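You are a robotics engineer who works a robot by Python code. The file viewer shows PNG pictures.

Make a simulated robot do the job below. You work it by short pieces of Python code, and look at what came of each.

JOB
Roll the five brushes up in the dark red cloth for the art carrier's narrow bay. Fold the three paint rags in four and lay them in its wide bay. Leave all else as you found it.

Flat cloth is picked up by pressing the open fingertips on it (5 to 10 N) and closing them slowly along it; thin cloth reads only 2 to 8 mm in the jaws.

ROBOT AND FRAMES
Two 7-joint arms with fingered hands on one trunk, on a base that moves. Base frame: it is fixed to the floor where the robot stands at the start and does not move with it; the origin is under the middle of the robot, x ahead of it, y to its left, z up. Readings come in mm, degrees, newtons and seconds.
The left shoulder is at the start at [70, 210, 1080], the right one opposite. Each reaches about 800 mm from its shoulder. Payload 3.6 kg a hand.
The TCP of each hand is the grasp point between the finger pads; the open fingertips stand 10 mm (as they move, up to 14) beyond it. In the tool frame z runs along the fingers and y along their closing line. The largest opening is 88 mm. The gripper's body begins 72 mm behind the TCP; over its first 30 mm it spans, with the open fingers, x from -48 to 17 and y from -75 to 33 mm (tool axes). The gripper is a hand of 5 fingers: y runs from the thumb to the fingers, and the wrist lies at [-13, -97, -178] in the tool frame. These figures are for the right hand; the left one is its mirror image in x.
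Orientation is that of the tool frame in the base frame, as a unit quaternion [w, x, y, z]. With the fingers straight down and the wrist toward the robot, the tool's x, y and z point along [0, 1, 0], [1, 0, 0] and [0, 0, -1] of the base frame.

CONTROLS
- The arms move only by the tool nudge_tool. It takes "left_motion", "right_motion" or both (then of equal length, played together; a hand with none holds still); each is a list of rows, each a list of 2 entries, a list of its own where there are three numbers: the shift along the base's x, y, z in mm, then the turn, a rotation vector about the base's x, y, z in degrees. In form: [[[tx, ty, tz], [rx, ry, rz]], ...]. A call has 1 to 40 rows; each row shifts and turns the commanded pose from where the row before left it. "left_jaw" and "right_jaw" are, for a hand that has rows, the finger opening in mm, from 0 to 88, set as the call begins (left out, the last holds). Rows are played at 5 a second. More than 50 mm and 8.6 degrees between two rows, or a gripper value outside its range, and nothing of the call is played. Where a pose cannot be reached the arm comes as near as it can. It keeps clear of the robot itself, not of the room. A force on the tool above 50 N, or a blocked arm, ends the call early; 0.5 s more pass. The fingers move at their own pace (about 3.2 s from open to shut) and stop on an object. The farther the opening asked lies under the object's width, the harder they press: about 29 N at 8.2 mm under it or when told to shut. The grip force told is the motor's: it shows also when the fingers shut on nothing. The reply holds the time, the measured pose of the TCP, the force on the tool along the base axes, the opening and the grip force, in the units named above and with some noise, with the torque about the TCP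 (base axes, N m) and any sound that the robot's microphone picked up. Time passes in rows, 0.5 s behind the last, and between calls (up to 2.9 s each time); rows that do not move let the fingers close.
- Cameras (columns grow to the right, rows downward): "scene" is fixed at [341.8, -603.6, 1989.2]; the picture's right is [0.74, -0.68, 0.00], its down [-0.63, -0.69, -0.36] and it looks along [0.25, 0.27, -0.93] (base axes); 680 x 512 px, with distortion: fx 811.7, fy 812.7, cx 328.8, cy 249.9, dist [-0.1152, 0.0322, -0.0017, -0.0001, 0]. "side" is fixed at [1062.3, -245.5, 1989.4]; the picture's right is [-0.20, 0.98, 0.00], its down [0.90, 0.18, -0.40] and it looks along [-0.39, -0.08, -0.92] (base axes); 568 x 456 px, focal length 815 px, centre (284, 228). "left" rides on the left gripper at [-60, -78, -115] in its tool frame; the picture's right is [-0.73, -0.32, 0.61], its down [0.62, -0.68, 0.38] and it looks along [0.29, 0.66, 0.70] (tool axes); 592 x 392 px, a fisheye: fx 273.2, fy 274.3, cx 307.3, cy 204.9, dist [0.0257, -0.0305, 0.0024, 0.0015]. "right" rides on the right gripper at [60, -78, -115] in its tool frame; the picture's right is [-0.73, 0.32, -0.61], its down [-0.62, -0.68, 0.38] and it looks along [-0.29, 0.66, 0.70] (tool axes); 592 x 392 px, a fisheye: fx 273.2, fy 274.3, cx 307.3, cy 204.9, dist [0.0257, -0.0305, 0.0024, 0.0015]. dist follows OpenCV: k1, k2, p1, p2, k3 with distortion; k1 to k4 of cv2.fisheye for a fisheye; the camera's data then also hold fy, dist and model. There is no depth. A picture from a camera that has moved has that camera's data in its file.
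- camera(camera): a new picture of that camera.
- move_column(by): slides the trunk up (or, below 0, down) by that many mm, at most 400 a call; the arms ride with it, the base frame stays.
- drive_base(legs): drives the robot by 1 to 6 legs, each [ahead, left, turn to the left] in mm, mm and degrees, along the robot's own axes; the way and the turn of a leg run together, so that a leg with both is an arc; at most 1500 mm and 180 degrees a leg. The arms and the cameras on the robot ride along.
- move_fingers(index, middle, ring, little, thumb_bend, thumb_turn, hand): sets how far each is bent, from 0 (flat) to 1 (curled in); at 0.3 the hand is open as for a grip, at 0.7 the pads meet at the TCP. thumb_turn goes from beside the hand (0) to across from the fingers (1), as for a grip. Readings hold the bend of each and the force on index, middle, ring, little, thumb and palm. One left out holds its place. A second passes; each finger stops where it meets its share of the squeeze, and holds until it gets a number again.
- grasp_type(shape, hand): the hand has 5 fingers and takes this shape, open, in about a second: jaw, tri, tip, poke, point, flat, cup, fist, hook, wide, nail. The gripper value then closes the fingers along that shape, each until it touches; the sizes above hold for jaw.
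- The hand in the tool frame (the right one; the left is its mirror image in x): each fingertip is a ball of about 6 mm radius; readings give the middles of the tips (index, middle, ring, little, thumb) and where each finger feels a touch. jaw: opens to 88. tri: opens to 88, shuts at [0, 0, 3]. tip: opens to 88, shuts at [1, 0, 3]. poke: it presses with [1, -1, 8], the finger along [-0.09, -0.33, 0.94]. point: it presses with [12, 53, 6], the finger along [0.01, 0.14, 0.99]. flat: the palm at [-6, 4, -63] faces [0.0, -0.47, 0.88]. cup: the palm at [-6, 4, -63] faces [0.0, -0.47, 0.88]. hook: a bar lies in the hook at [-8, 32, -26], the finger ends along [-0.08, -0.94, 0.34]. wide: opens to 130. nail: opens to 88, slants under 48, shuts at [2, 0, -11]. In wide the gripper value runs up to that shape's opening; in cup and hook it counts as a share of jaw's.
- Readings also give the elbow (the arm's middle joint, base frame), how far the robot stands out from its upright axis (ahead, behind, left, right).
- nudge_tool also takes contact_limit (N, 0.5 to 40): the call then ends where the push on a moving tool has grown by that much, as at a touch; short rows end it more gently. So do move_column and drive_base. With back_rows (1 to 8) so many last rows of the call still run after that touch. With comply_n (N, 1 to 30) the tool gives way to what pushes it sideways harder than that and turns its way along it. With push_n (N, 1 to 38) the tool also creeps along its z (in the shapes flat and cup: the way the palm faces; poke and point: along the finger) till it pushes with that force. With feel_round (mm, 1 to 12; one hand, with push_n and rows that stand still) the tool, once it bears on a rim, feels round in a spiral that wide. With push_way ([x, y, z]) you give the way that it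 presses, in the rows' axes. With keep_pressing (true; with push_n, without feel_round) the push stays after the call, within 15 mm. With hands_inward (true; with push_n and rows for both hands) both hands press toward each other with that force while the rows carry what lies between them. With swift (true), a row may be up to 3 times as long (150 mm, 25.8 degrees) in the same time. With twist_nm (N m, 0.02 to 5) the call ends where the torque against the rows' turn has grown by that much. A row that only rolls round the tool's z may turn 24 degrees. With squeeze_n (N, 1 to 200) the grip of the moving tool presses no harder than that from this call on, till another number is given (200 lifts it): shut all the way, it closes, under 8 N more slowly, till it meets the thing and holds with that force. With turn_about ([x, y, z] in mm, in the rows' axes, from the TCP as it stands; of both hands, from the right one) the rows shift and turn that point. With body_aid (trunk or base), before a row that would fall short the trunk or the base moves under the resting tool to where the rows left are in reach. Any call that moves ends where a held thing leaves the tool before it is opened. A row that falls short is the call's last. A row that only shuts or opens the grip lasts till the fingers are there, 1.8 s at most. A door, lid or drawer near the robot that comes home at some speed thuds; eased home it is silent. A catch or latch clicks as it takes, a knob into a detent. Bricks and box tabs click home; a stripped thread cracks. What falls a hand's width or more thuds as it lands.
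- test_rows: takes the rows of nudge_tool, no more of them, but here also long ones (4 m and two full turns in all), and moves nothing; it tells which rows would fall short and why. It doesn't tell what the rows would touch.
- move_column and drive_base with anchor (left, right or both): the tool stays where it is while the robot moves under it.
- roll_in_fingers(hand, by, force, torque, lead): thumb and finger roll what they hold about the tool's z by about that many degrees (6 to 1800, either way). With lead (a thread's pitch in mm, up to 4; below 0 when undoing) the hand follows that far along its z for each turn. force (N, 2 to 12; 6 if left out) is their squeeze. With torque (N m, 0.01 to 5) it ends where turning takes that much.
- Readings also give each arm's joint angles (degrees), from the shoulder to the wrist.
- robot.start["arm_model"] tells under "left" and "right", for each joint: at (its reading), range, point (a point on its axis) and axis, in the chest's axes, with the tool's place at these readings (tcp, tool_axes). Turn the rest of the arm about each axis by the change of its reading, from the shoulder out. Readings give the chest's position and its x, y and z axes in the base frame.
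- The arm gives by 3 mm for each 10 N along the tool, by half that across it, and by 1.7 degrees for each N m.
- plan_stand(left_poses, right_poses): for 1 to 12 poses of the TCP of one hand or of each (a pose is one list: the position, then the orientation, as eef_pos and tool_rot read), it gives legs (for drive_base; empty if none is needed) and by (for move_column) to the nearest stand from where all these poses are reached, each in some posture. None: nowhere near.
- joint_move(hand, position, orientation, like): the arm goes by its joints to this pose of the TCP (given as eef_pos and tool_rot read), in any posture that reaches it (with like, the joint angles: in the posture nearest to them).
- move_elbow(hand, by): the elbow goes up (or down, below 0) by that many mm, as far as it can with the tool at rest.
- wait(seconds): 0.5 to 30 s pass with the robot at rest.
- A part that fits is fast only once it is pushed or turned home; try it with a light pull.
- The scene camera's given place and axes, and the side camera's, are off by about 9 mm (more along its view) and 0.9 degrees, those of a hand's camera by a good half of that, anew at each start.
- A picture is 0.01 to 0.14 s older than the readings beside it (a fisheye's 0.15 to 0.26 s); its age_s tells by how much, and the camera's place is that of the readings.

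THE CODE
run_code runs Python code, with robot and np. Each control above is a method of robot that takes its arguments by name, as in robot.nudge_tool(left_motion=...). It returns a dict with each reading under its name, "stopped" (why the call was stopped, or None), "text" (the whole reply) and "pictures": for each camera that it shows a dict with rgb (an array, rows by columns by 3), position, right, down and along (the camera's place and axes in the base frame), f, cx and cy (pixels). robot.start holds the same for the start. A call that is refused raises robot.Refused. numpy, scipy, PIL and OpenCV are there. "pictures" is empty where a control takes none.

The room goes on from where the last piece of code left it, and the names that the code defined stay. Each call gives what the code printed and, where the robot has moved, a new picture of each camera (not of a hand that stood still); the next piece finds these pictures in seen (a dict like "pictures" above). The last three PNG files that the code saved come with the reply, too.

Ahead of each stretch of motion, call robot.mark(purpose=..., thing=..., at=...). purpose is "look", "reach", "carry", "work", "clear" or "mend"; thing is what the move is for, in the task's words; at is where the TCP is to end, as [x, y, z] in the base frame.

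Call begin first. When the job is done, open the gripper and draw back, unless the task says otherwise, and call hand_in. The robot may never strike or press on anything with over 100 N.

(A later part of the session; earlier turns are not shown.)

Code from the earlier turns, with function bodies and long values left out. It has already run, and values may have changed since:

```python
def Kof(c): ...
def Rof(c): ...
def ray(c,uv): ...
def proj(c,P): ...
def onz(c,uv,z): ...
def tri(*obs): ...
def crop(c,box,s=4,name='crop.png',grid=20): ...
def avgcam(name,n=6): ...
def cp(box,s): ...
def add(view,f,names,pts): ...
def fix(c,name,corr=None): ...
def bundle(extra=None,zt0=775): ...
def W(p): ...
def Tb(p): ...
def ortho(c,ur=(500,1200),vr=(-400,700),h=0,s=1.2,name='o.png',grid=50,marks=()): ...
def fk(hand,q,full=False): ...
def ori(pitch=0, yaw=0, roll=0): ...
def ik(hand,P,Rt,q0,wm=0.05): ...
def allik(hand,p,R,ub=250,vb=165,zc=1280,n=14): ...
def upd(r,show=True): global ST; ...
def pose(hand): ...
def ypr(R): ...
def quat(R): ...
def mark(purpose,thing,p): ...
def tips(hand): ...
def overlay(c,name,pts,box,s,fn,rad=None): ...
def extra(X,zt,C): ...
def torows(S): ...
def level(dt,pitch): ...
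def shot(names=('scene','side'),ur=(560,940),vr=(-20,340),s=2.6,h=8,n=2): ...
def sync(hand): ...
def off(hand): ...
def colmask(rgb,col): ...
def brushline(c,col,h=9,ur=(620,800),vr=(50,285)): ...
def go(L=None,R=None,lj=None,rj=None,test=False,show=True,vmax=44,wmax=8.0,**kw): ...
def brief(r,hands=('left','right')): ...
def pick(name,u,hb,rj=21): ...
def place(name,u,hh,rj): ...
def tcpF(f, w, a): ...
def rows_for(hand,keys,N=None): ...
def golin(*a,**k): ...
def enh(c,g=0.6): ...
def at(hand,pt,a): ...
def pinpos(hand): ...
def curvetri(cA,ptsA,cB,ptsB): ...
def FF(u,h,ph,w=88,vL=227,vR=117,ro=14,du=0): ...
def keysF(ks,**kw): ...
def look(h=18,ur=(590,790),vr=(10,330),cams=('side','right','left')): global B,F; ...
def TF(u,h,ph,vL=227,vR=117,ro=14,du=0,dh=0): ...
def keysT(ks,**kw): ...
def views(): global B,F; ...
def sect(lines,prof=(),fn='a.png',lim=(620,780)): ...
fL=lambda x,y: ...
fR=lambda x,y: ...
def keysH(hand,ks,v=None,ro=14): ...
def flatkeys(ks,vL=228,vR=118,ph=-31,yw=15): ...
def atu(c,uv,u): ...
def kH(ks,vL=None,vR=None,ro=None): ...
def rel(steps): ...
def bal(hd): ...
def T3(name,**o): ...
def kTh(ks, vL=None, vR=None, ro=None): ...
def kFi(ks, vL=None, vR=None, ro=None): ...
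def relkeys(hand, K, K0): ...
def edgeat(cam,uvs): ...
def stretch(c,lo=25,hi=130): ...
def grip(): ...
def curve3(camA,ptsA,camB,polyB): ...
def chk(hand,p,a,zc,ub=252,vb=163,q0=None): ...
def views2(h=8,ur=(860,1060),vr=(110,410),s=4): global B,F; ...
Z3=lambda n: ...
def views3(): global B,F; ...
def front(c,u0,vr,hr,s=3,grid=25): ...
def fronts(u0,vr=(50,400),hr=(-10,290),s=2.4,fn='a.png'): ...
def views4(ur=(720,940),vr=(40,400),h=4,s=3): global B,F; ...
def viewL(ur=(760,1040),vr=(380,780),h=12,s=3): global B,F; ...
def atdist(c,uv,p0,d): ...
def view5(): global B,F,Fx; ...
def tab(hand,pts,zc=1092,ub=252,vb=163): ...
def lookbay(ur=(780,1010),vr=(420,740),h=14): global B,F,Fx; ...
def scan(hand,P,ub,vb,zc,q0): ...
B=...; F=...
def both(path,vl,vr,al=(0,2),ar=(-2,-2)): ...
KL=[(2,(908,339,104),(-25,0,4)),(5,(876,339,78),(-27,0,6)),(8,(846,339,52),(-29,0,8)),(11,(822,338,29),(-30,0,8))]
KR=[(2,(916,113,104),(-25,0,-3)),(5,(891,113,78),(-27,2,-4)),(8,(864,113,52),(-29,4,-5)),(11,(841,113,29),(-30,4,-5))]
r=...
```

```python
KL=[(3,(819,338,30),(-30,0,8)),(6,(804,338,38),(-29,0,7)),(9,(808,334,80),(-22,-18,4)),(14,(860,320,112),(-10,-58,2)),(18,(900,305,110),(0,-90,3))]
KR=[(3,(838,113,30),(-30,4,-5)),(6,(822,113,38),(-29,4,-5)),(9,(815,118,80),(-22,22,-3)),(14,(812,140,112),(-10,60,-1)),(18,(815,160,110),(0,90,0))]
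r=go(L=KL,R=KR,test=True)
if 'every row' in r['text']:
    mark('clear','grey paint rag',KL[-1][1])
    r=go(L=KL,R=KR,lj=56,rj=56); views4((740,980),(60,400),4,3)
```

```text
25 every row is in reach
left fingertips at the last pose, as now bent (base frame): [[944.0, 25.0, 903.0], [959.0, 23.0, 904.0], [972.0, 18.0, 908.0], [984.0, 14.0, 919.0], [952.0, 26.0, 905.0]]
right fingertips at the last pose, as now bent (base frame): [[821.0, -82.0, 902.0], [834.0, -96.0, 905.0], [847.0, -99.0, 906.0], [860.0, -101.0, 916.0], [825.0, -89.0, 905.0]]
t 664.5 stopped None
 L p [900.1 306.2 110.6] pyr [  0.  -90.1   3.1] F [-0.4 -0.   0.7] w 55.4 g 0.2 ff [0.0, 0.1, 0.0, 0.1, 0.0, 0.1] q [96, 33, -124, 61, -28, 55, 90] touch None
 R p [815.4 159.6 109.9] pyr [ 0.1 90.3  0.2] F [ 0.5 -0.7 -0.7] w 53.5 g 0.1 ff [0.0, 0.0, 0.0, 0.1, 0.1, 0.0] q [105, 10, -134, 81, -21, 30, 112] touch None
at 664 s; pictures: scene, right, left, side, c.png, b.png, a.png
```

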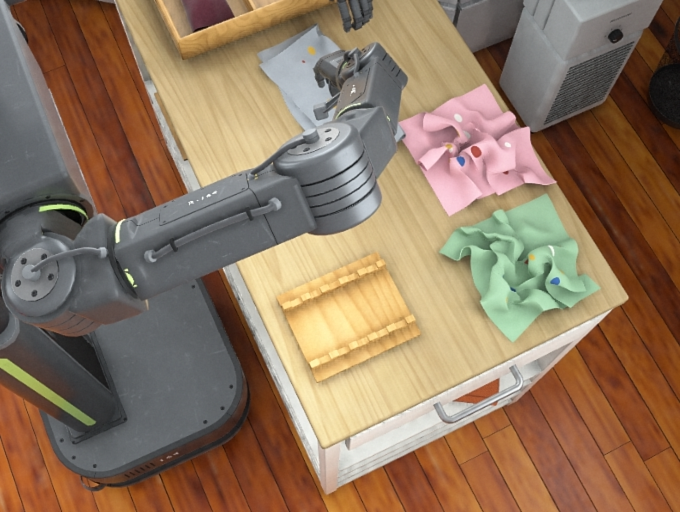

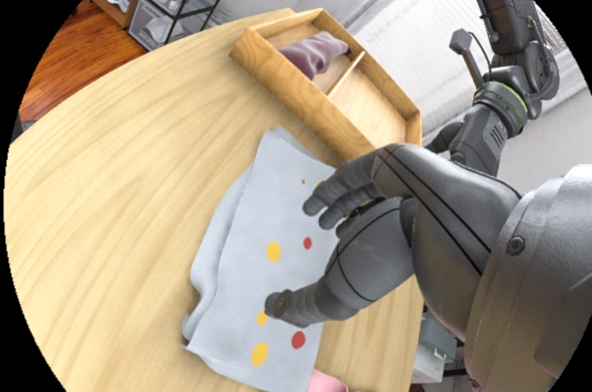

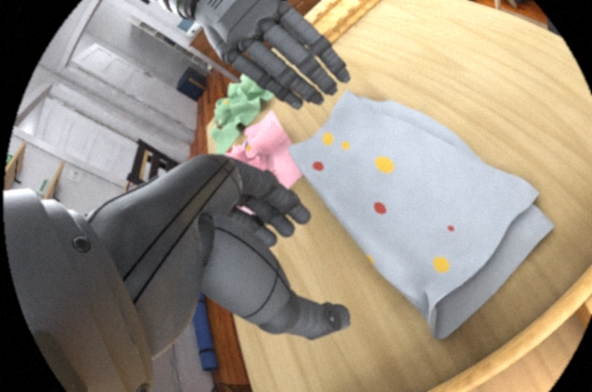

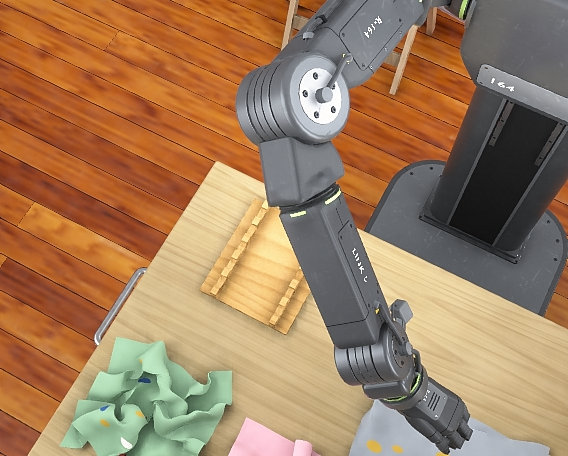

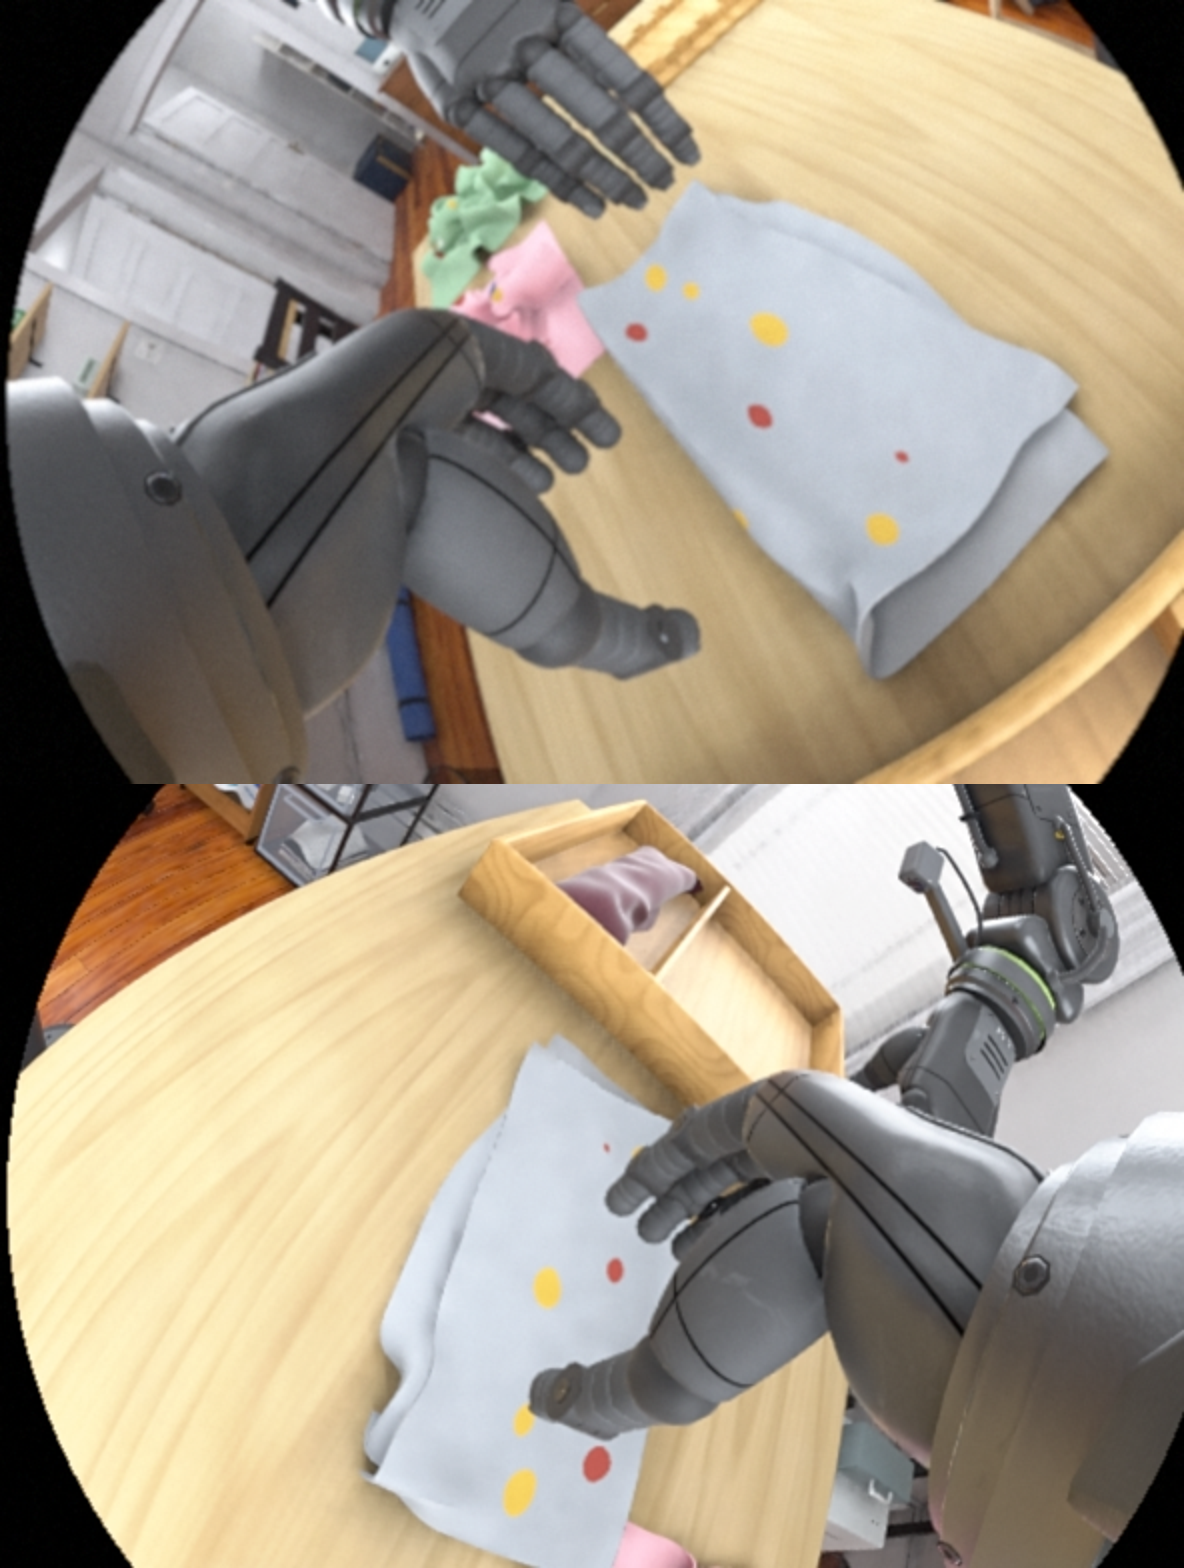

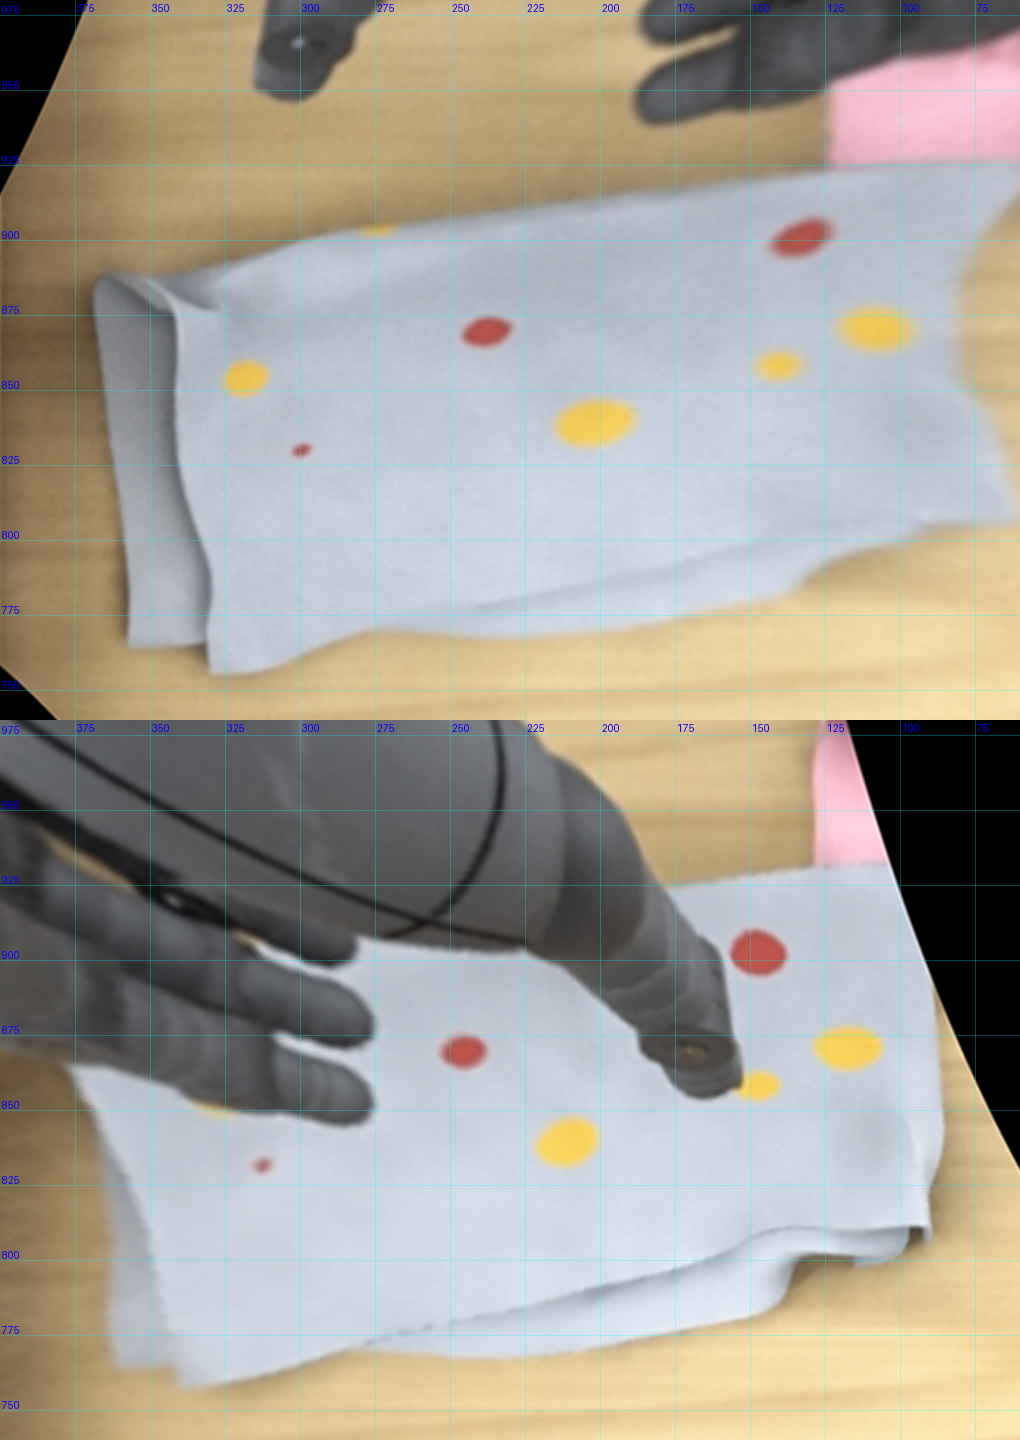

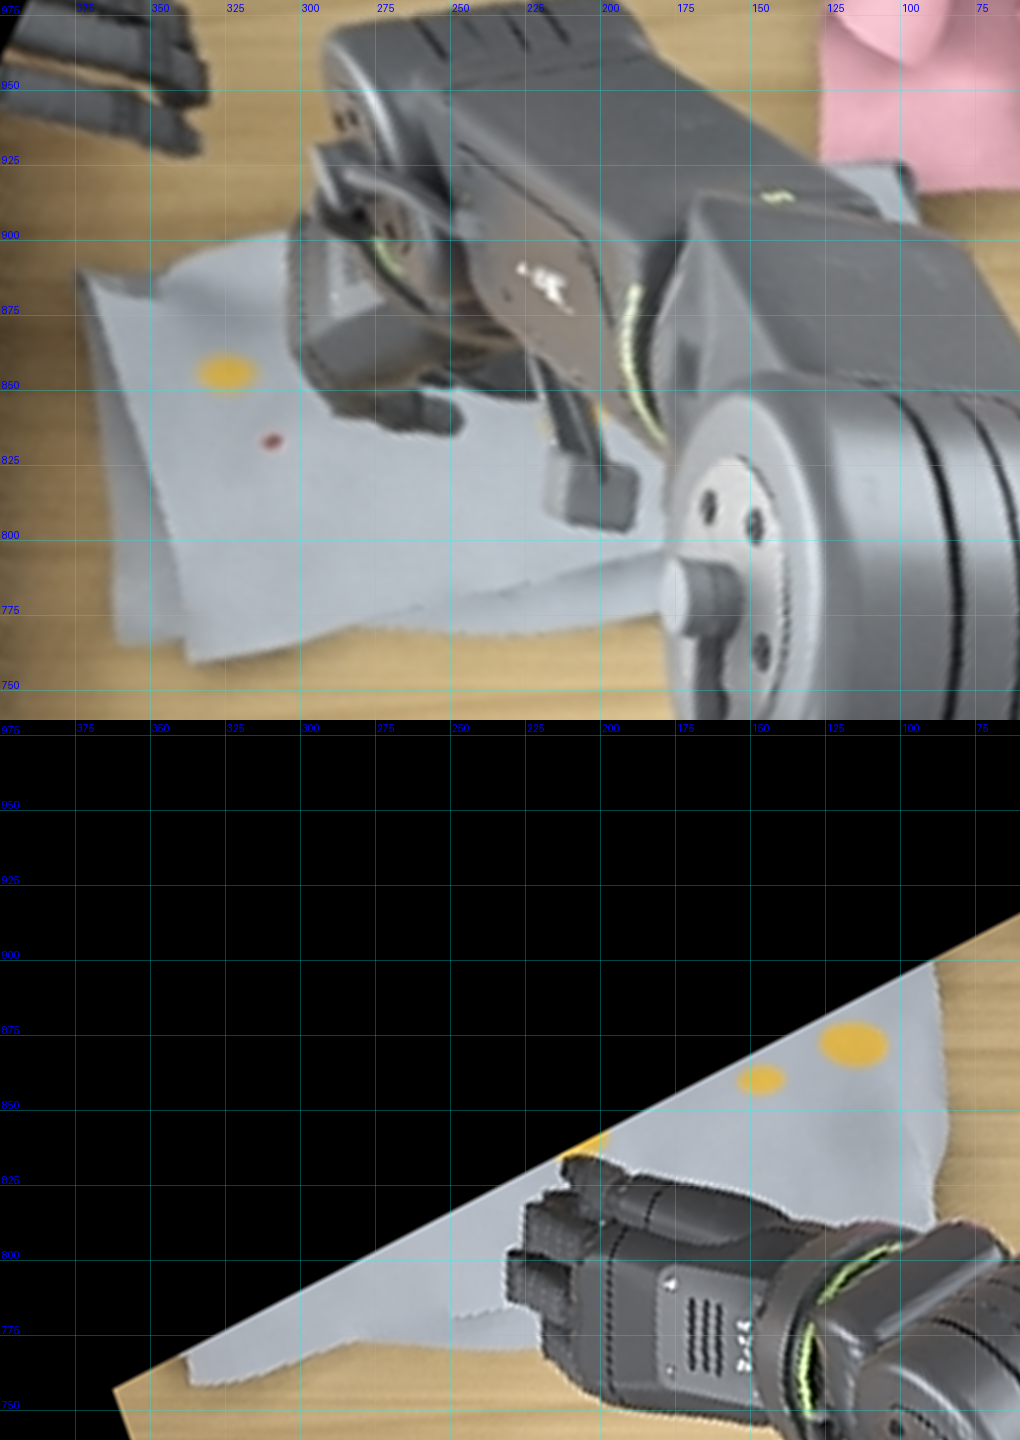

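```python
KL=[(4,(894,245,70),(0,-85,1)),(7,(893,229.5,32),(0,-84,0)),(9,(893,229.5,21),(0,-84,0))]
KR=[(4,(804,208,70),(0,95,0)),(7,(803,219.5,32),(0,96,0)),(9,(803,219.5,21),(0,96,0))]
r=go(L=KL,R=KR,test=True)
if 'every row' in r['text']:
    mark('reach','grey paint rag',KL[-1][1])
    r=go(L=KL,R=KR,lj=60,rj=60)
    mark('work','grey paint rag',(893,229,16))
    dn=rel([(0,0,-1.5),(0,0,-1.5)])+Z3(3)
    r=robot.nudge_tool(left_motion=dn,right_motion=dn,push_n=6); upd(r); sync('left'); sync('right')
    r=robot.nudge_tool(left_motion=Z3(9),right_motion=Z3(9),left_jaw=21,right_jaw=21,push_n=6); upd(r); sync('left'); sync('right')
    views4((740,980),(60,400),4,3)
```

```text
9 every row is in reach
left fingertips at the last pose, as now bent (base frame): [[909.0, -78.0, 815.0], [923.0, -81.0, 815.0], [937.0, -84.0, 817.0], [948.0, -88.0, 829.0], [928.0, -11.0, 816.0]]
right fingertips at the last pose, as now bent (base frame): [[834.0, 5.0, 814.0], [849.0, 2.0, 814.0], [861.0, -1.0, 817.0], [874.0, -1.0, 827.0], [826.0, -63.0, 815.0]]
t 666.7 stopped None
 L p [893.1 230.1  21.8] pyr [  0.1 -84.2  -0. ] F [ 0.9 -0.1  1.2] w 58.8 g 0.0 ff [0.1, 0.0, 0.0, 0.0, 0.0, 0.0] q [85, 22, -124, 55, -27, 44, 96] touch None
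 R p [803.3 219.4  21. ] pyr [ 0.2 96.1  0.6] F [ 1.2 -0.2 -0.4] w 57.4 g 0.0 ff [0.0, 0.0, 0.0, 0.0, 0.1, 0.1] q [86, 2, -125, 64, -36, 34, 113] touch None
t 668.4 stopped None
 L p [892.4 230.3  15.4] pyr [  0.  -84.2   0.1] F [0.7 0.2 3.8] w 59.0 g 0.0 ff [0.1, 0.1, 0.0, 0.0, 0.1, 0.0] q [84, 22, -124, 54, -27, 44, 95] touch None
 R p [803.2 219.8  15.4] pyr [-0.  95.9 -0.2] F [ 0.9 -0.   7.9] w 62.4 g 3.5 ff [0.1, 0.0, 0.0, 0.0, 0.0, 0.1] q [85, 2, -125, 63, -36, 33, 113] touch None
t 671.2 stopped None
 L p [892.9 229.8  15.2] pyr [  0.  -84.2   0.1] F [-0.5 -0.6  6.8] w 12.0 g 0.8 ff [0.0, 0.0, 0.0, 0.0, 0.0, 0.0] q [84, 22, -124, 53, -27, 45, 95] touch None
 R p [803.3 219.5  15.2] pyr [ 0.1 96.  -0.1] F [0.8 2.1 5.4] w 11.8 g 0.1 ff [0.0, 0.0, 0.1, 0.1, 0.0, 0.0] q [85, 2, -125, 63, -36, 33, 112] touch None
at 671 s; pictures: scene, right, left, side, c.png, b.png, a.png
```

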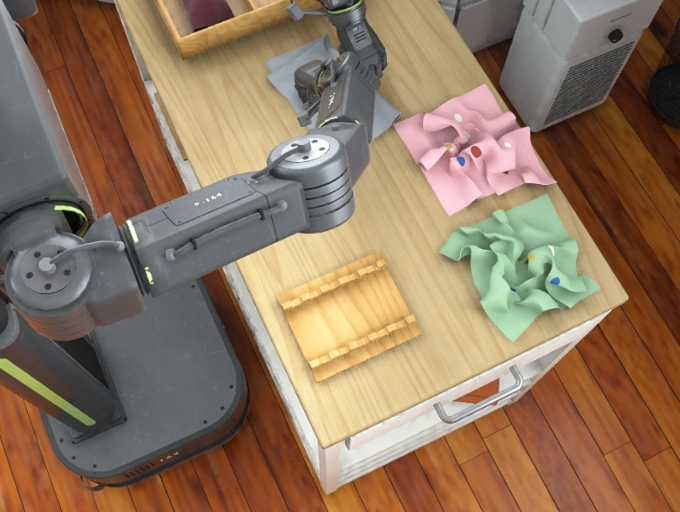

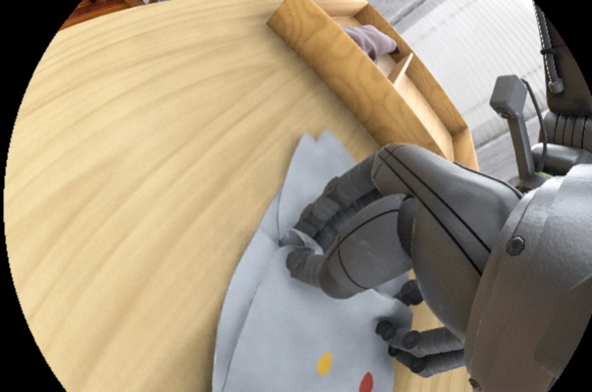

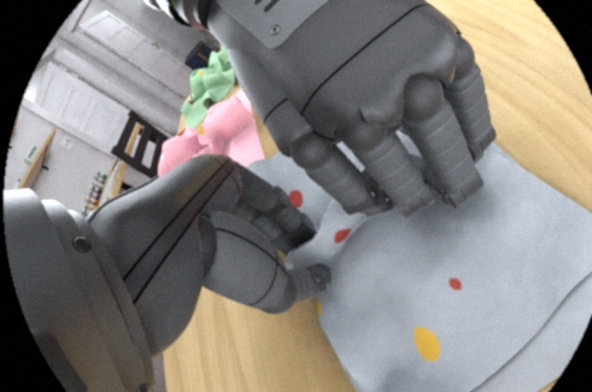

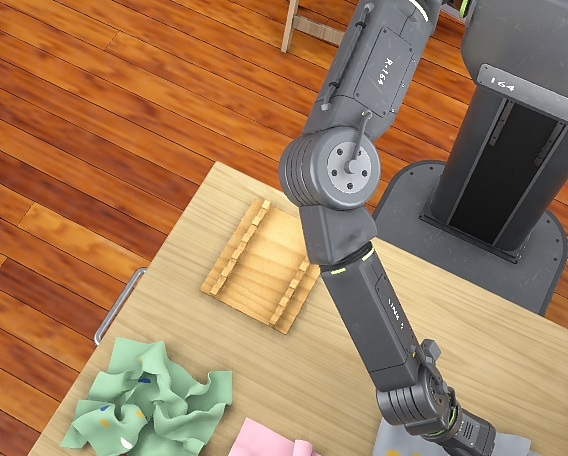

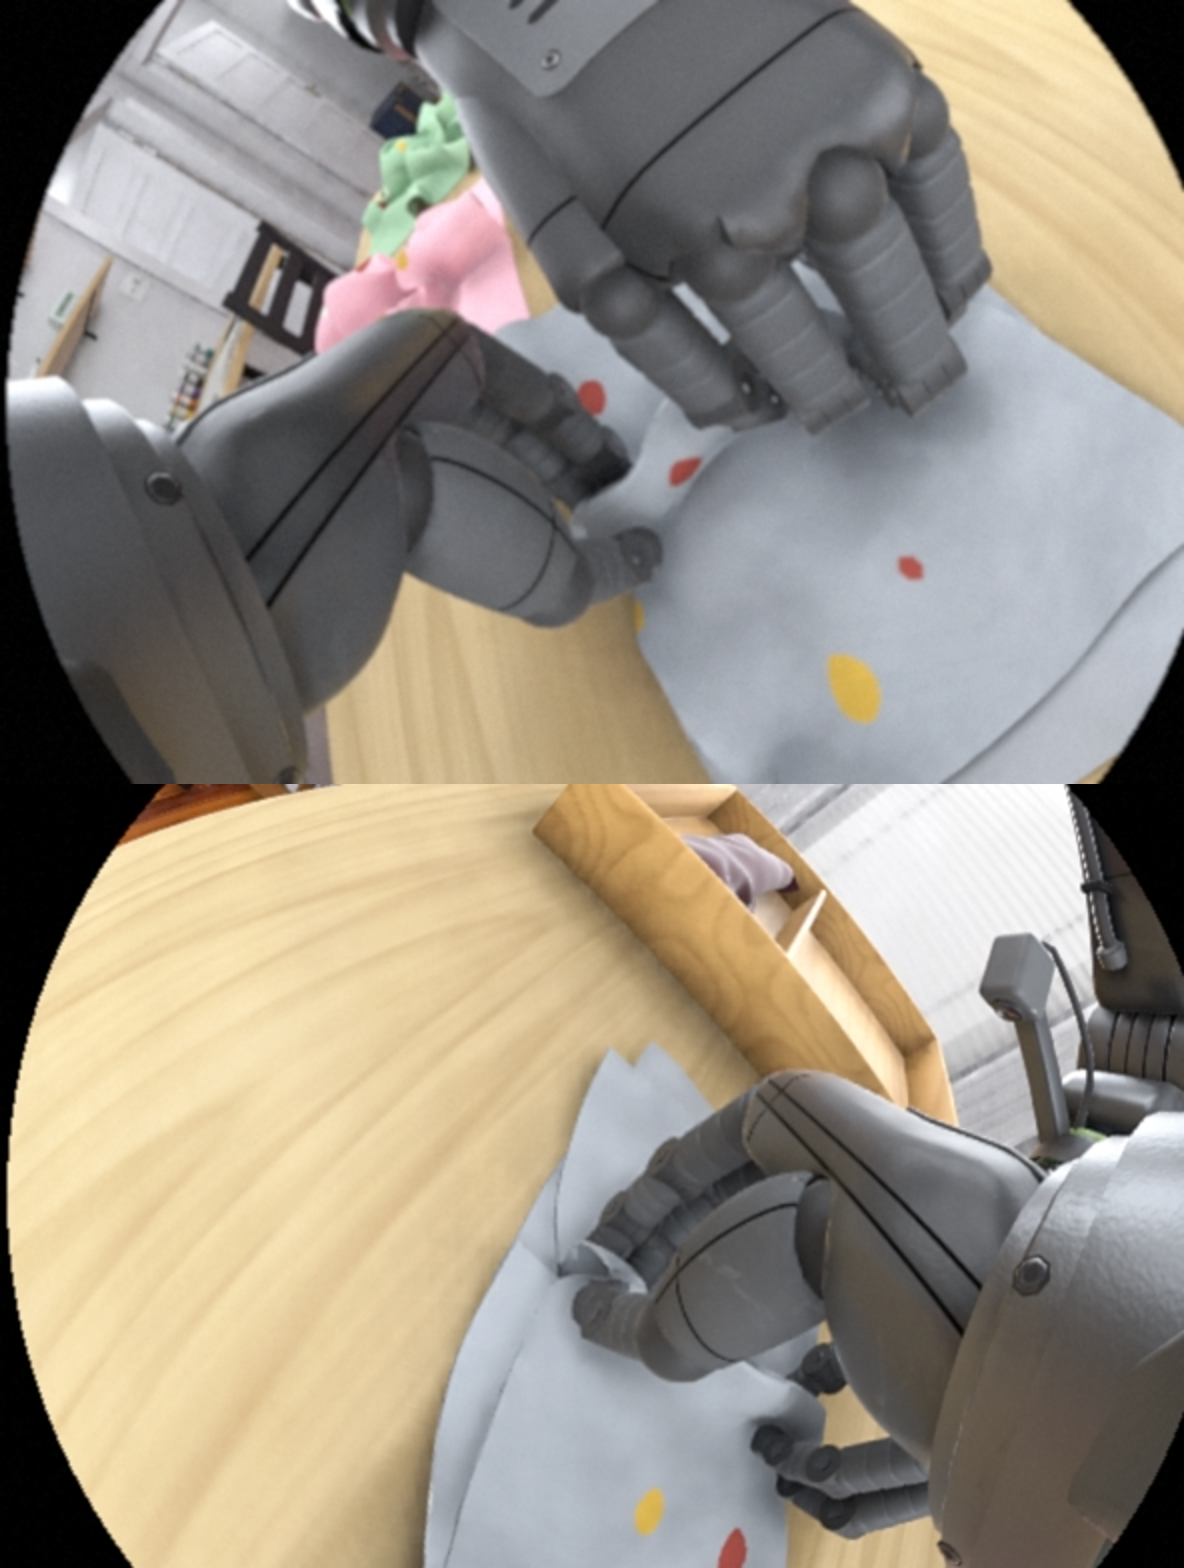

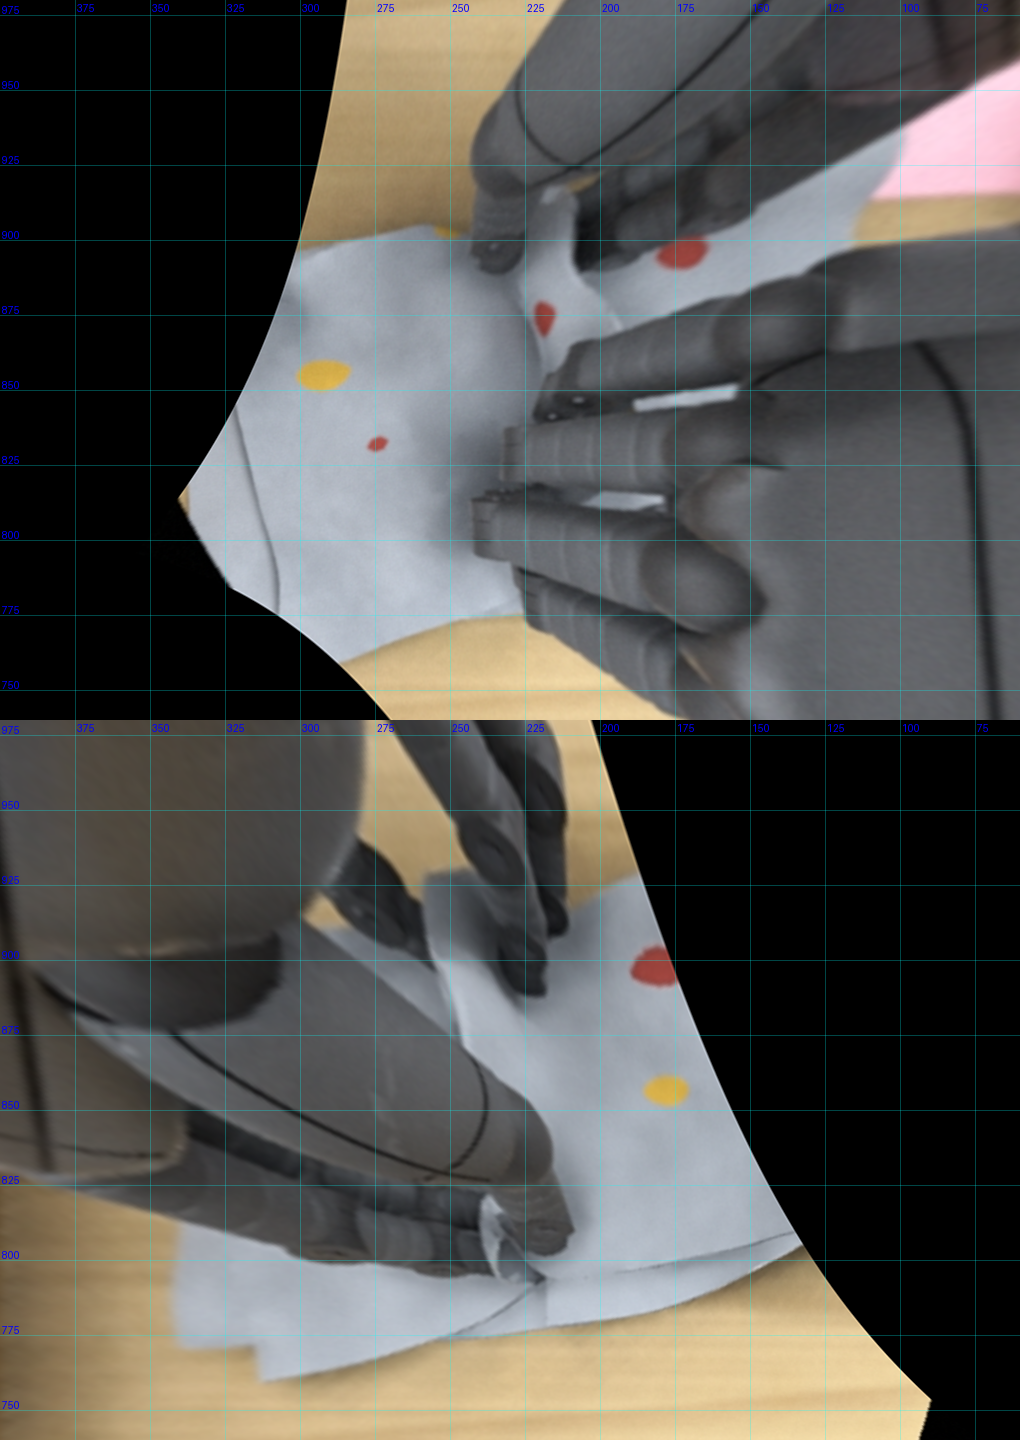

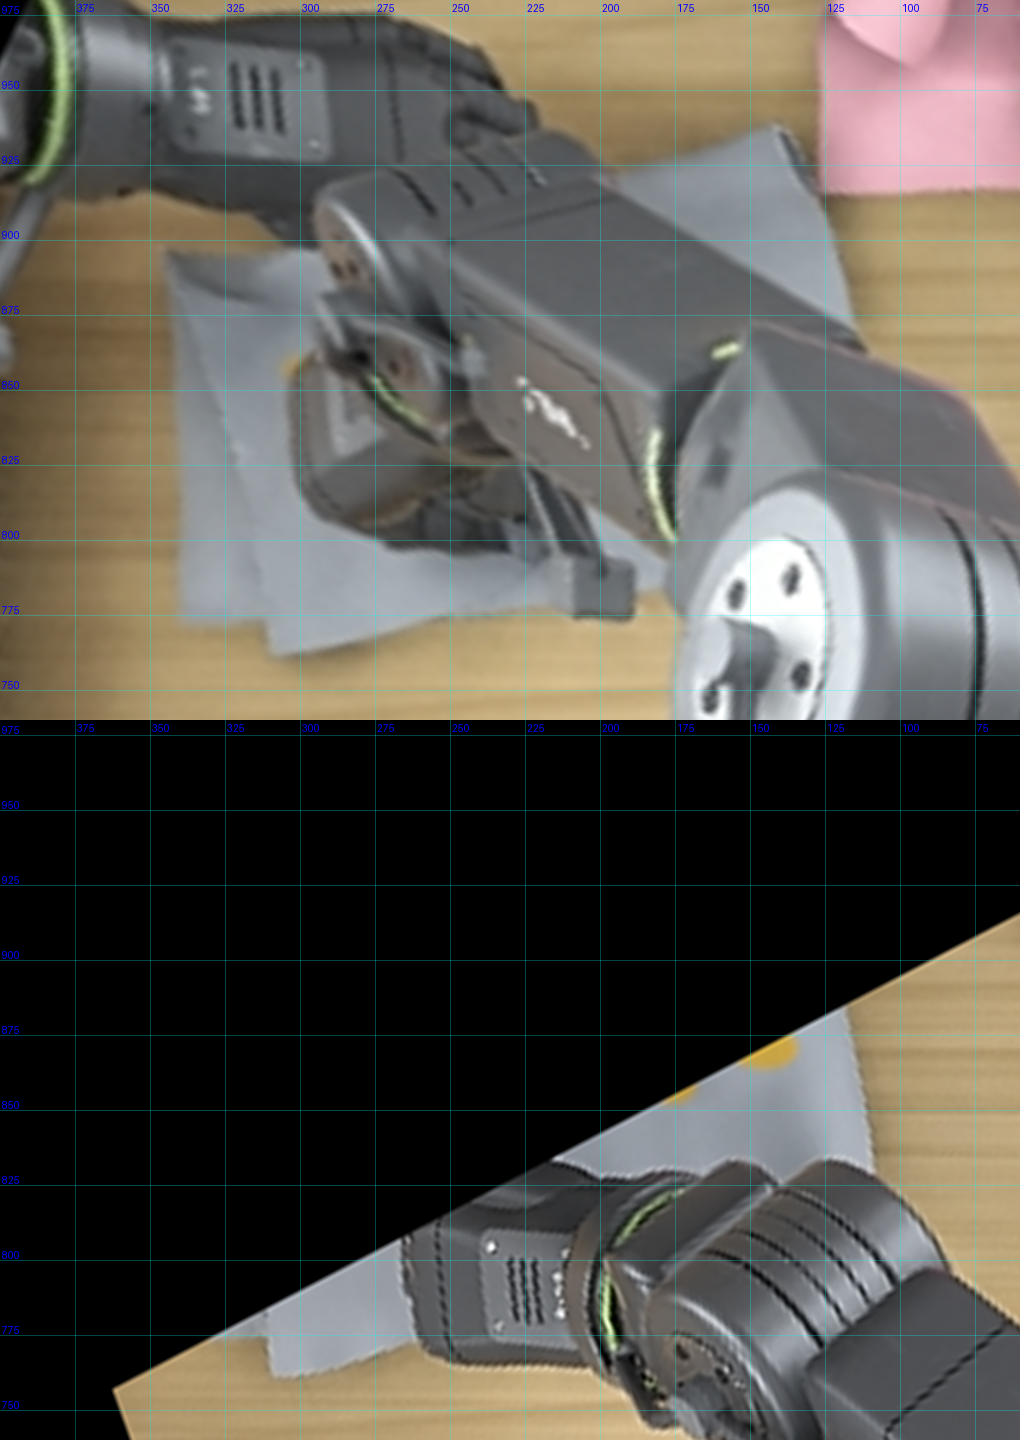

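```python
B['right']=avgcam('right',6); B['left']=avgcam('left',4)
crop(B['right'],(230,190,350,310),9,'a.png',10); crop(B['left'],(260,190,380,330),8,'b.png',10)
```

```text
at 671 s; pictures: a.png, b.png
```

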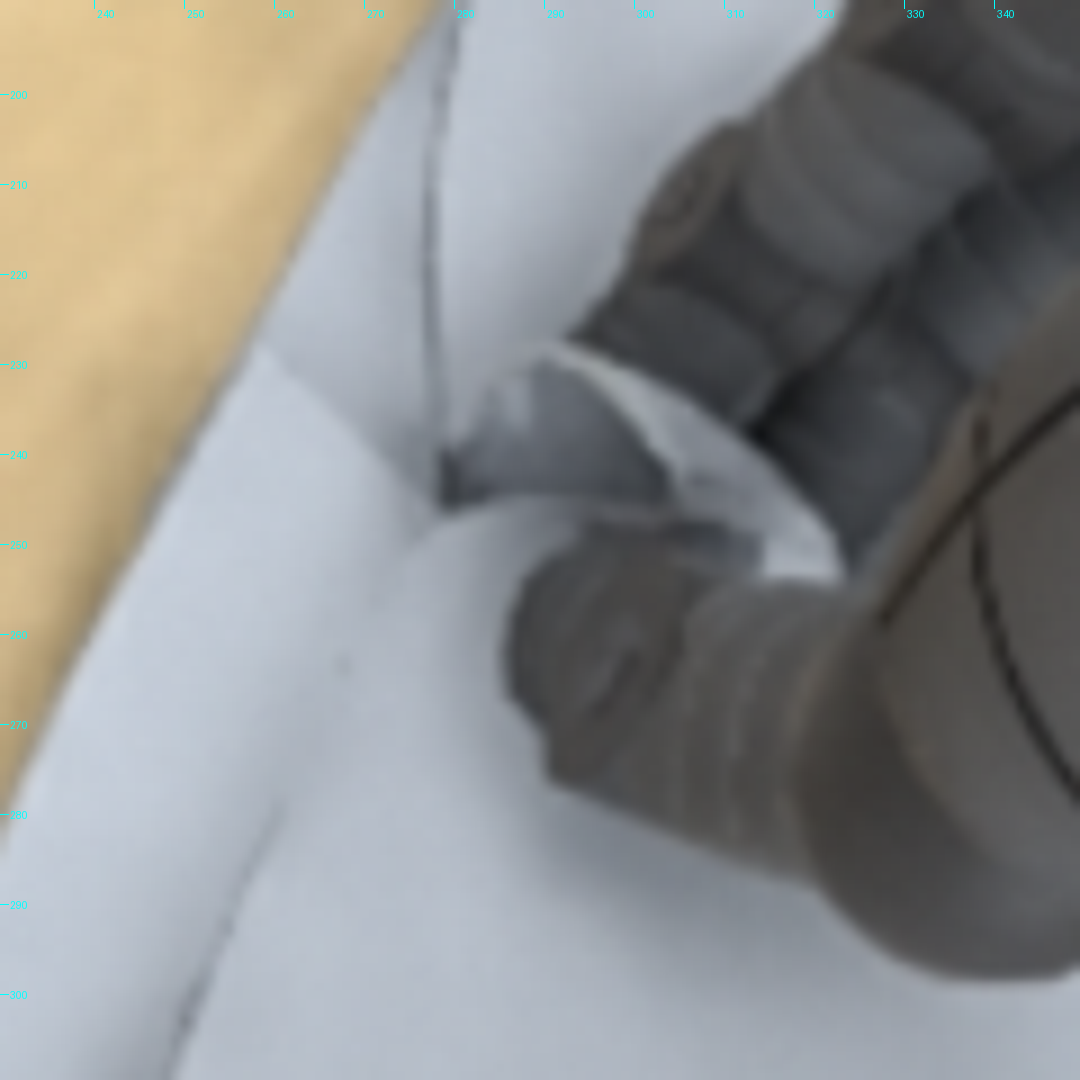

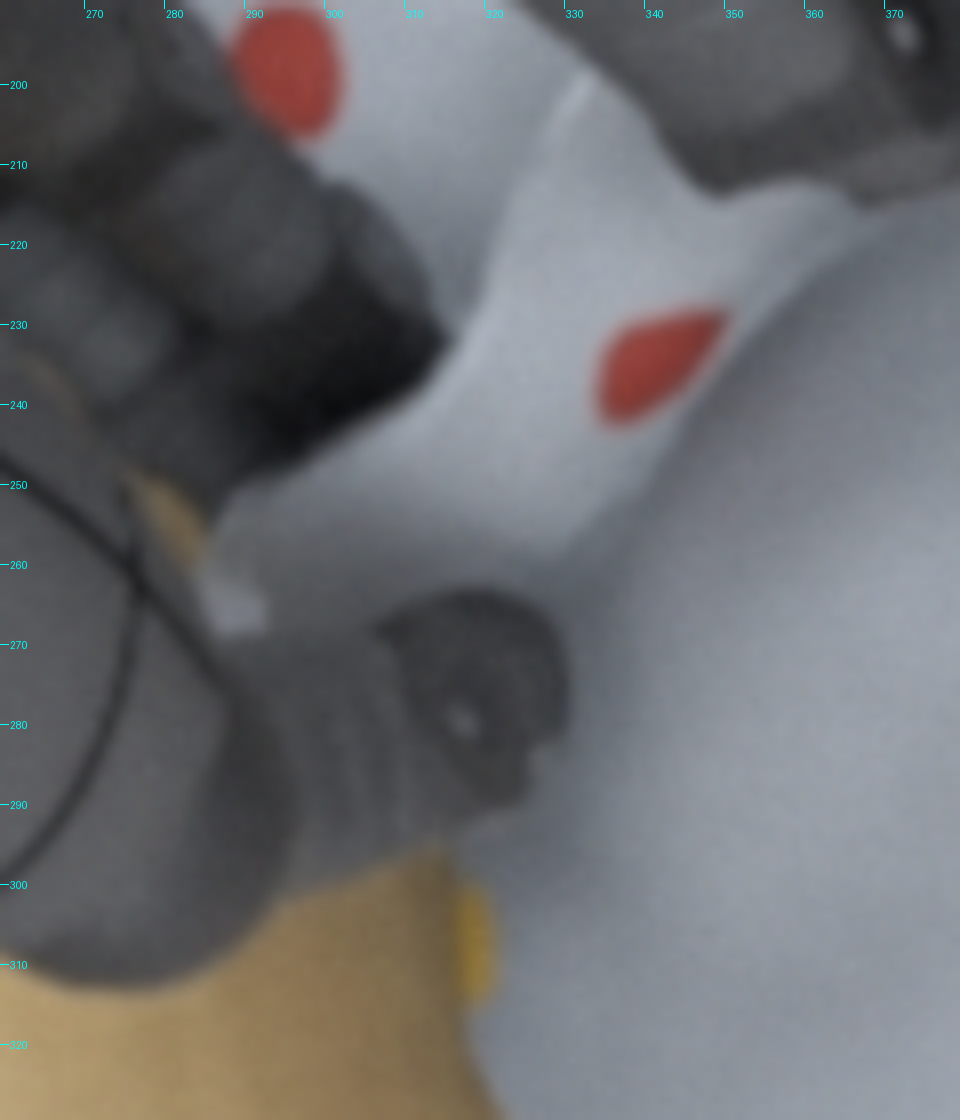

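```python
r=robot.nudge_tool(left_motion=rel([(0,0,.7),(0,0,.7)])+Z3(3),left_jaw=0); upd(r,False); sync('left')
r=go(L=[(5,(892,229.5,38),(0,-84,0))]); brief(r)
B={k:avgcam(k,4) for k in ('left','right')}
crop(B['right'],(190,120,450,392),4,'a.png',20); crop(B['left'],(220,130,520,392),4,'b.png',20)
```

```text
t 674.4 stopped None
 L p [892.1 229.7  38.3] pyr [  0.2 -84.2   0.1] F [ 0.1 -0.5  0. ] w 0.0 g 29.3 ff [0.0, 0.1, 0.0, 0.1, 0.0, 0.0] q [87, 23, -125, 58, -28, 44, 98] touch None
t 674.4 stopped None
 L p [892.1 229.7  38.3] pyr [  0.2 -84.2   0.1] F [ 0.1 -0.5  0. ] w 0.0 g 29.3 ff [0.0, 0.1, 0.0, 0.1, 0.0, 0.0] q [87, 23, -125, 58, -28, 44, 98] touch None
 R p [803.6 219.5  15.2] pyr [ 0.1 96.  -0.1] F [0.3 1.3 6.4] w 11.3 g 0.9 ff [0.0, 0.0, 0.0, 0.0, 0.0, 0.1] q [85, 2, -125, 63, -36, 33, 112] touch None
at 674 s; pictures: scene, left, side, a.png, b.png
```

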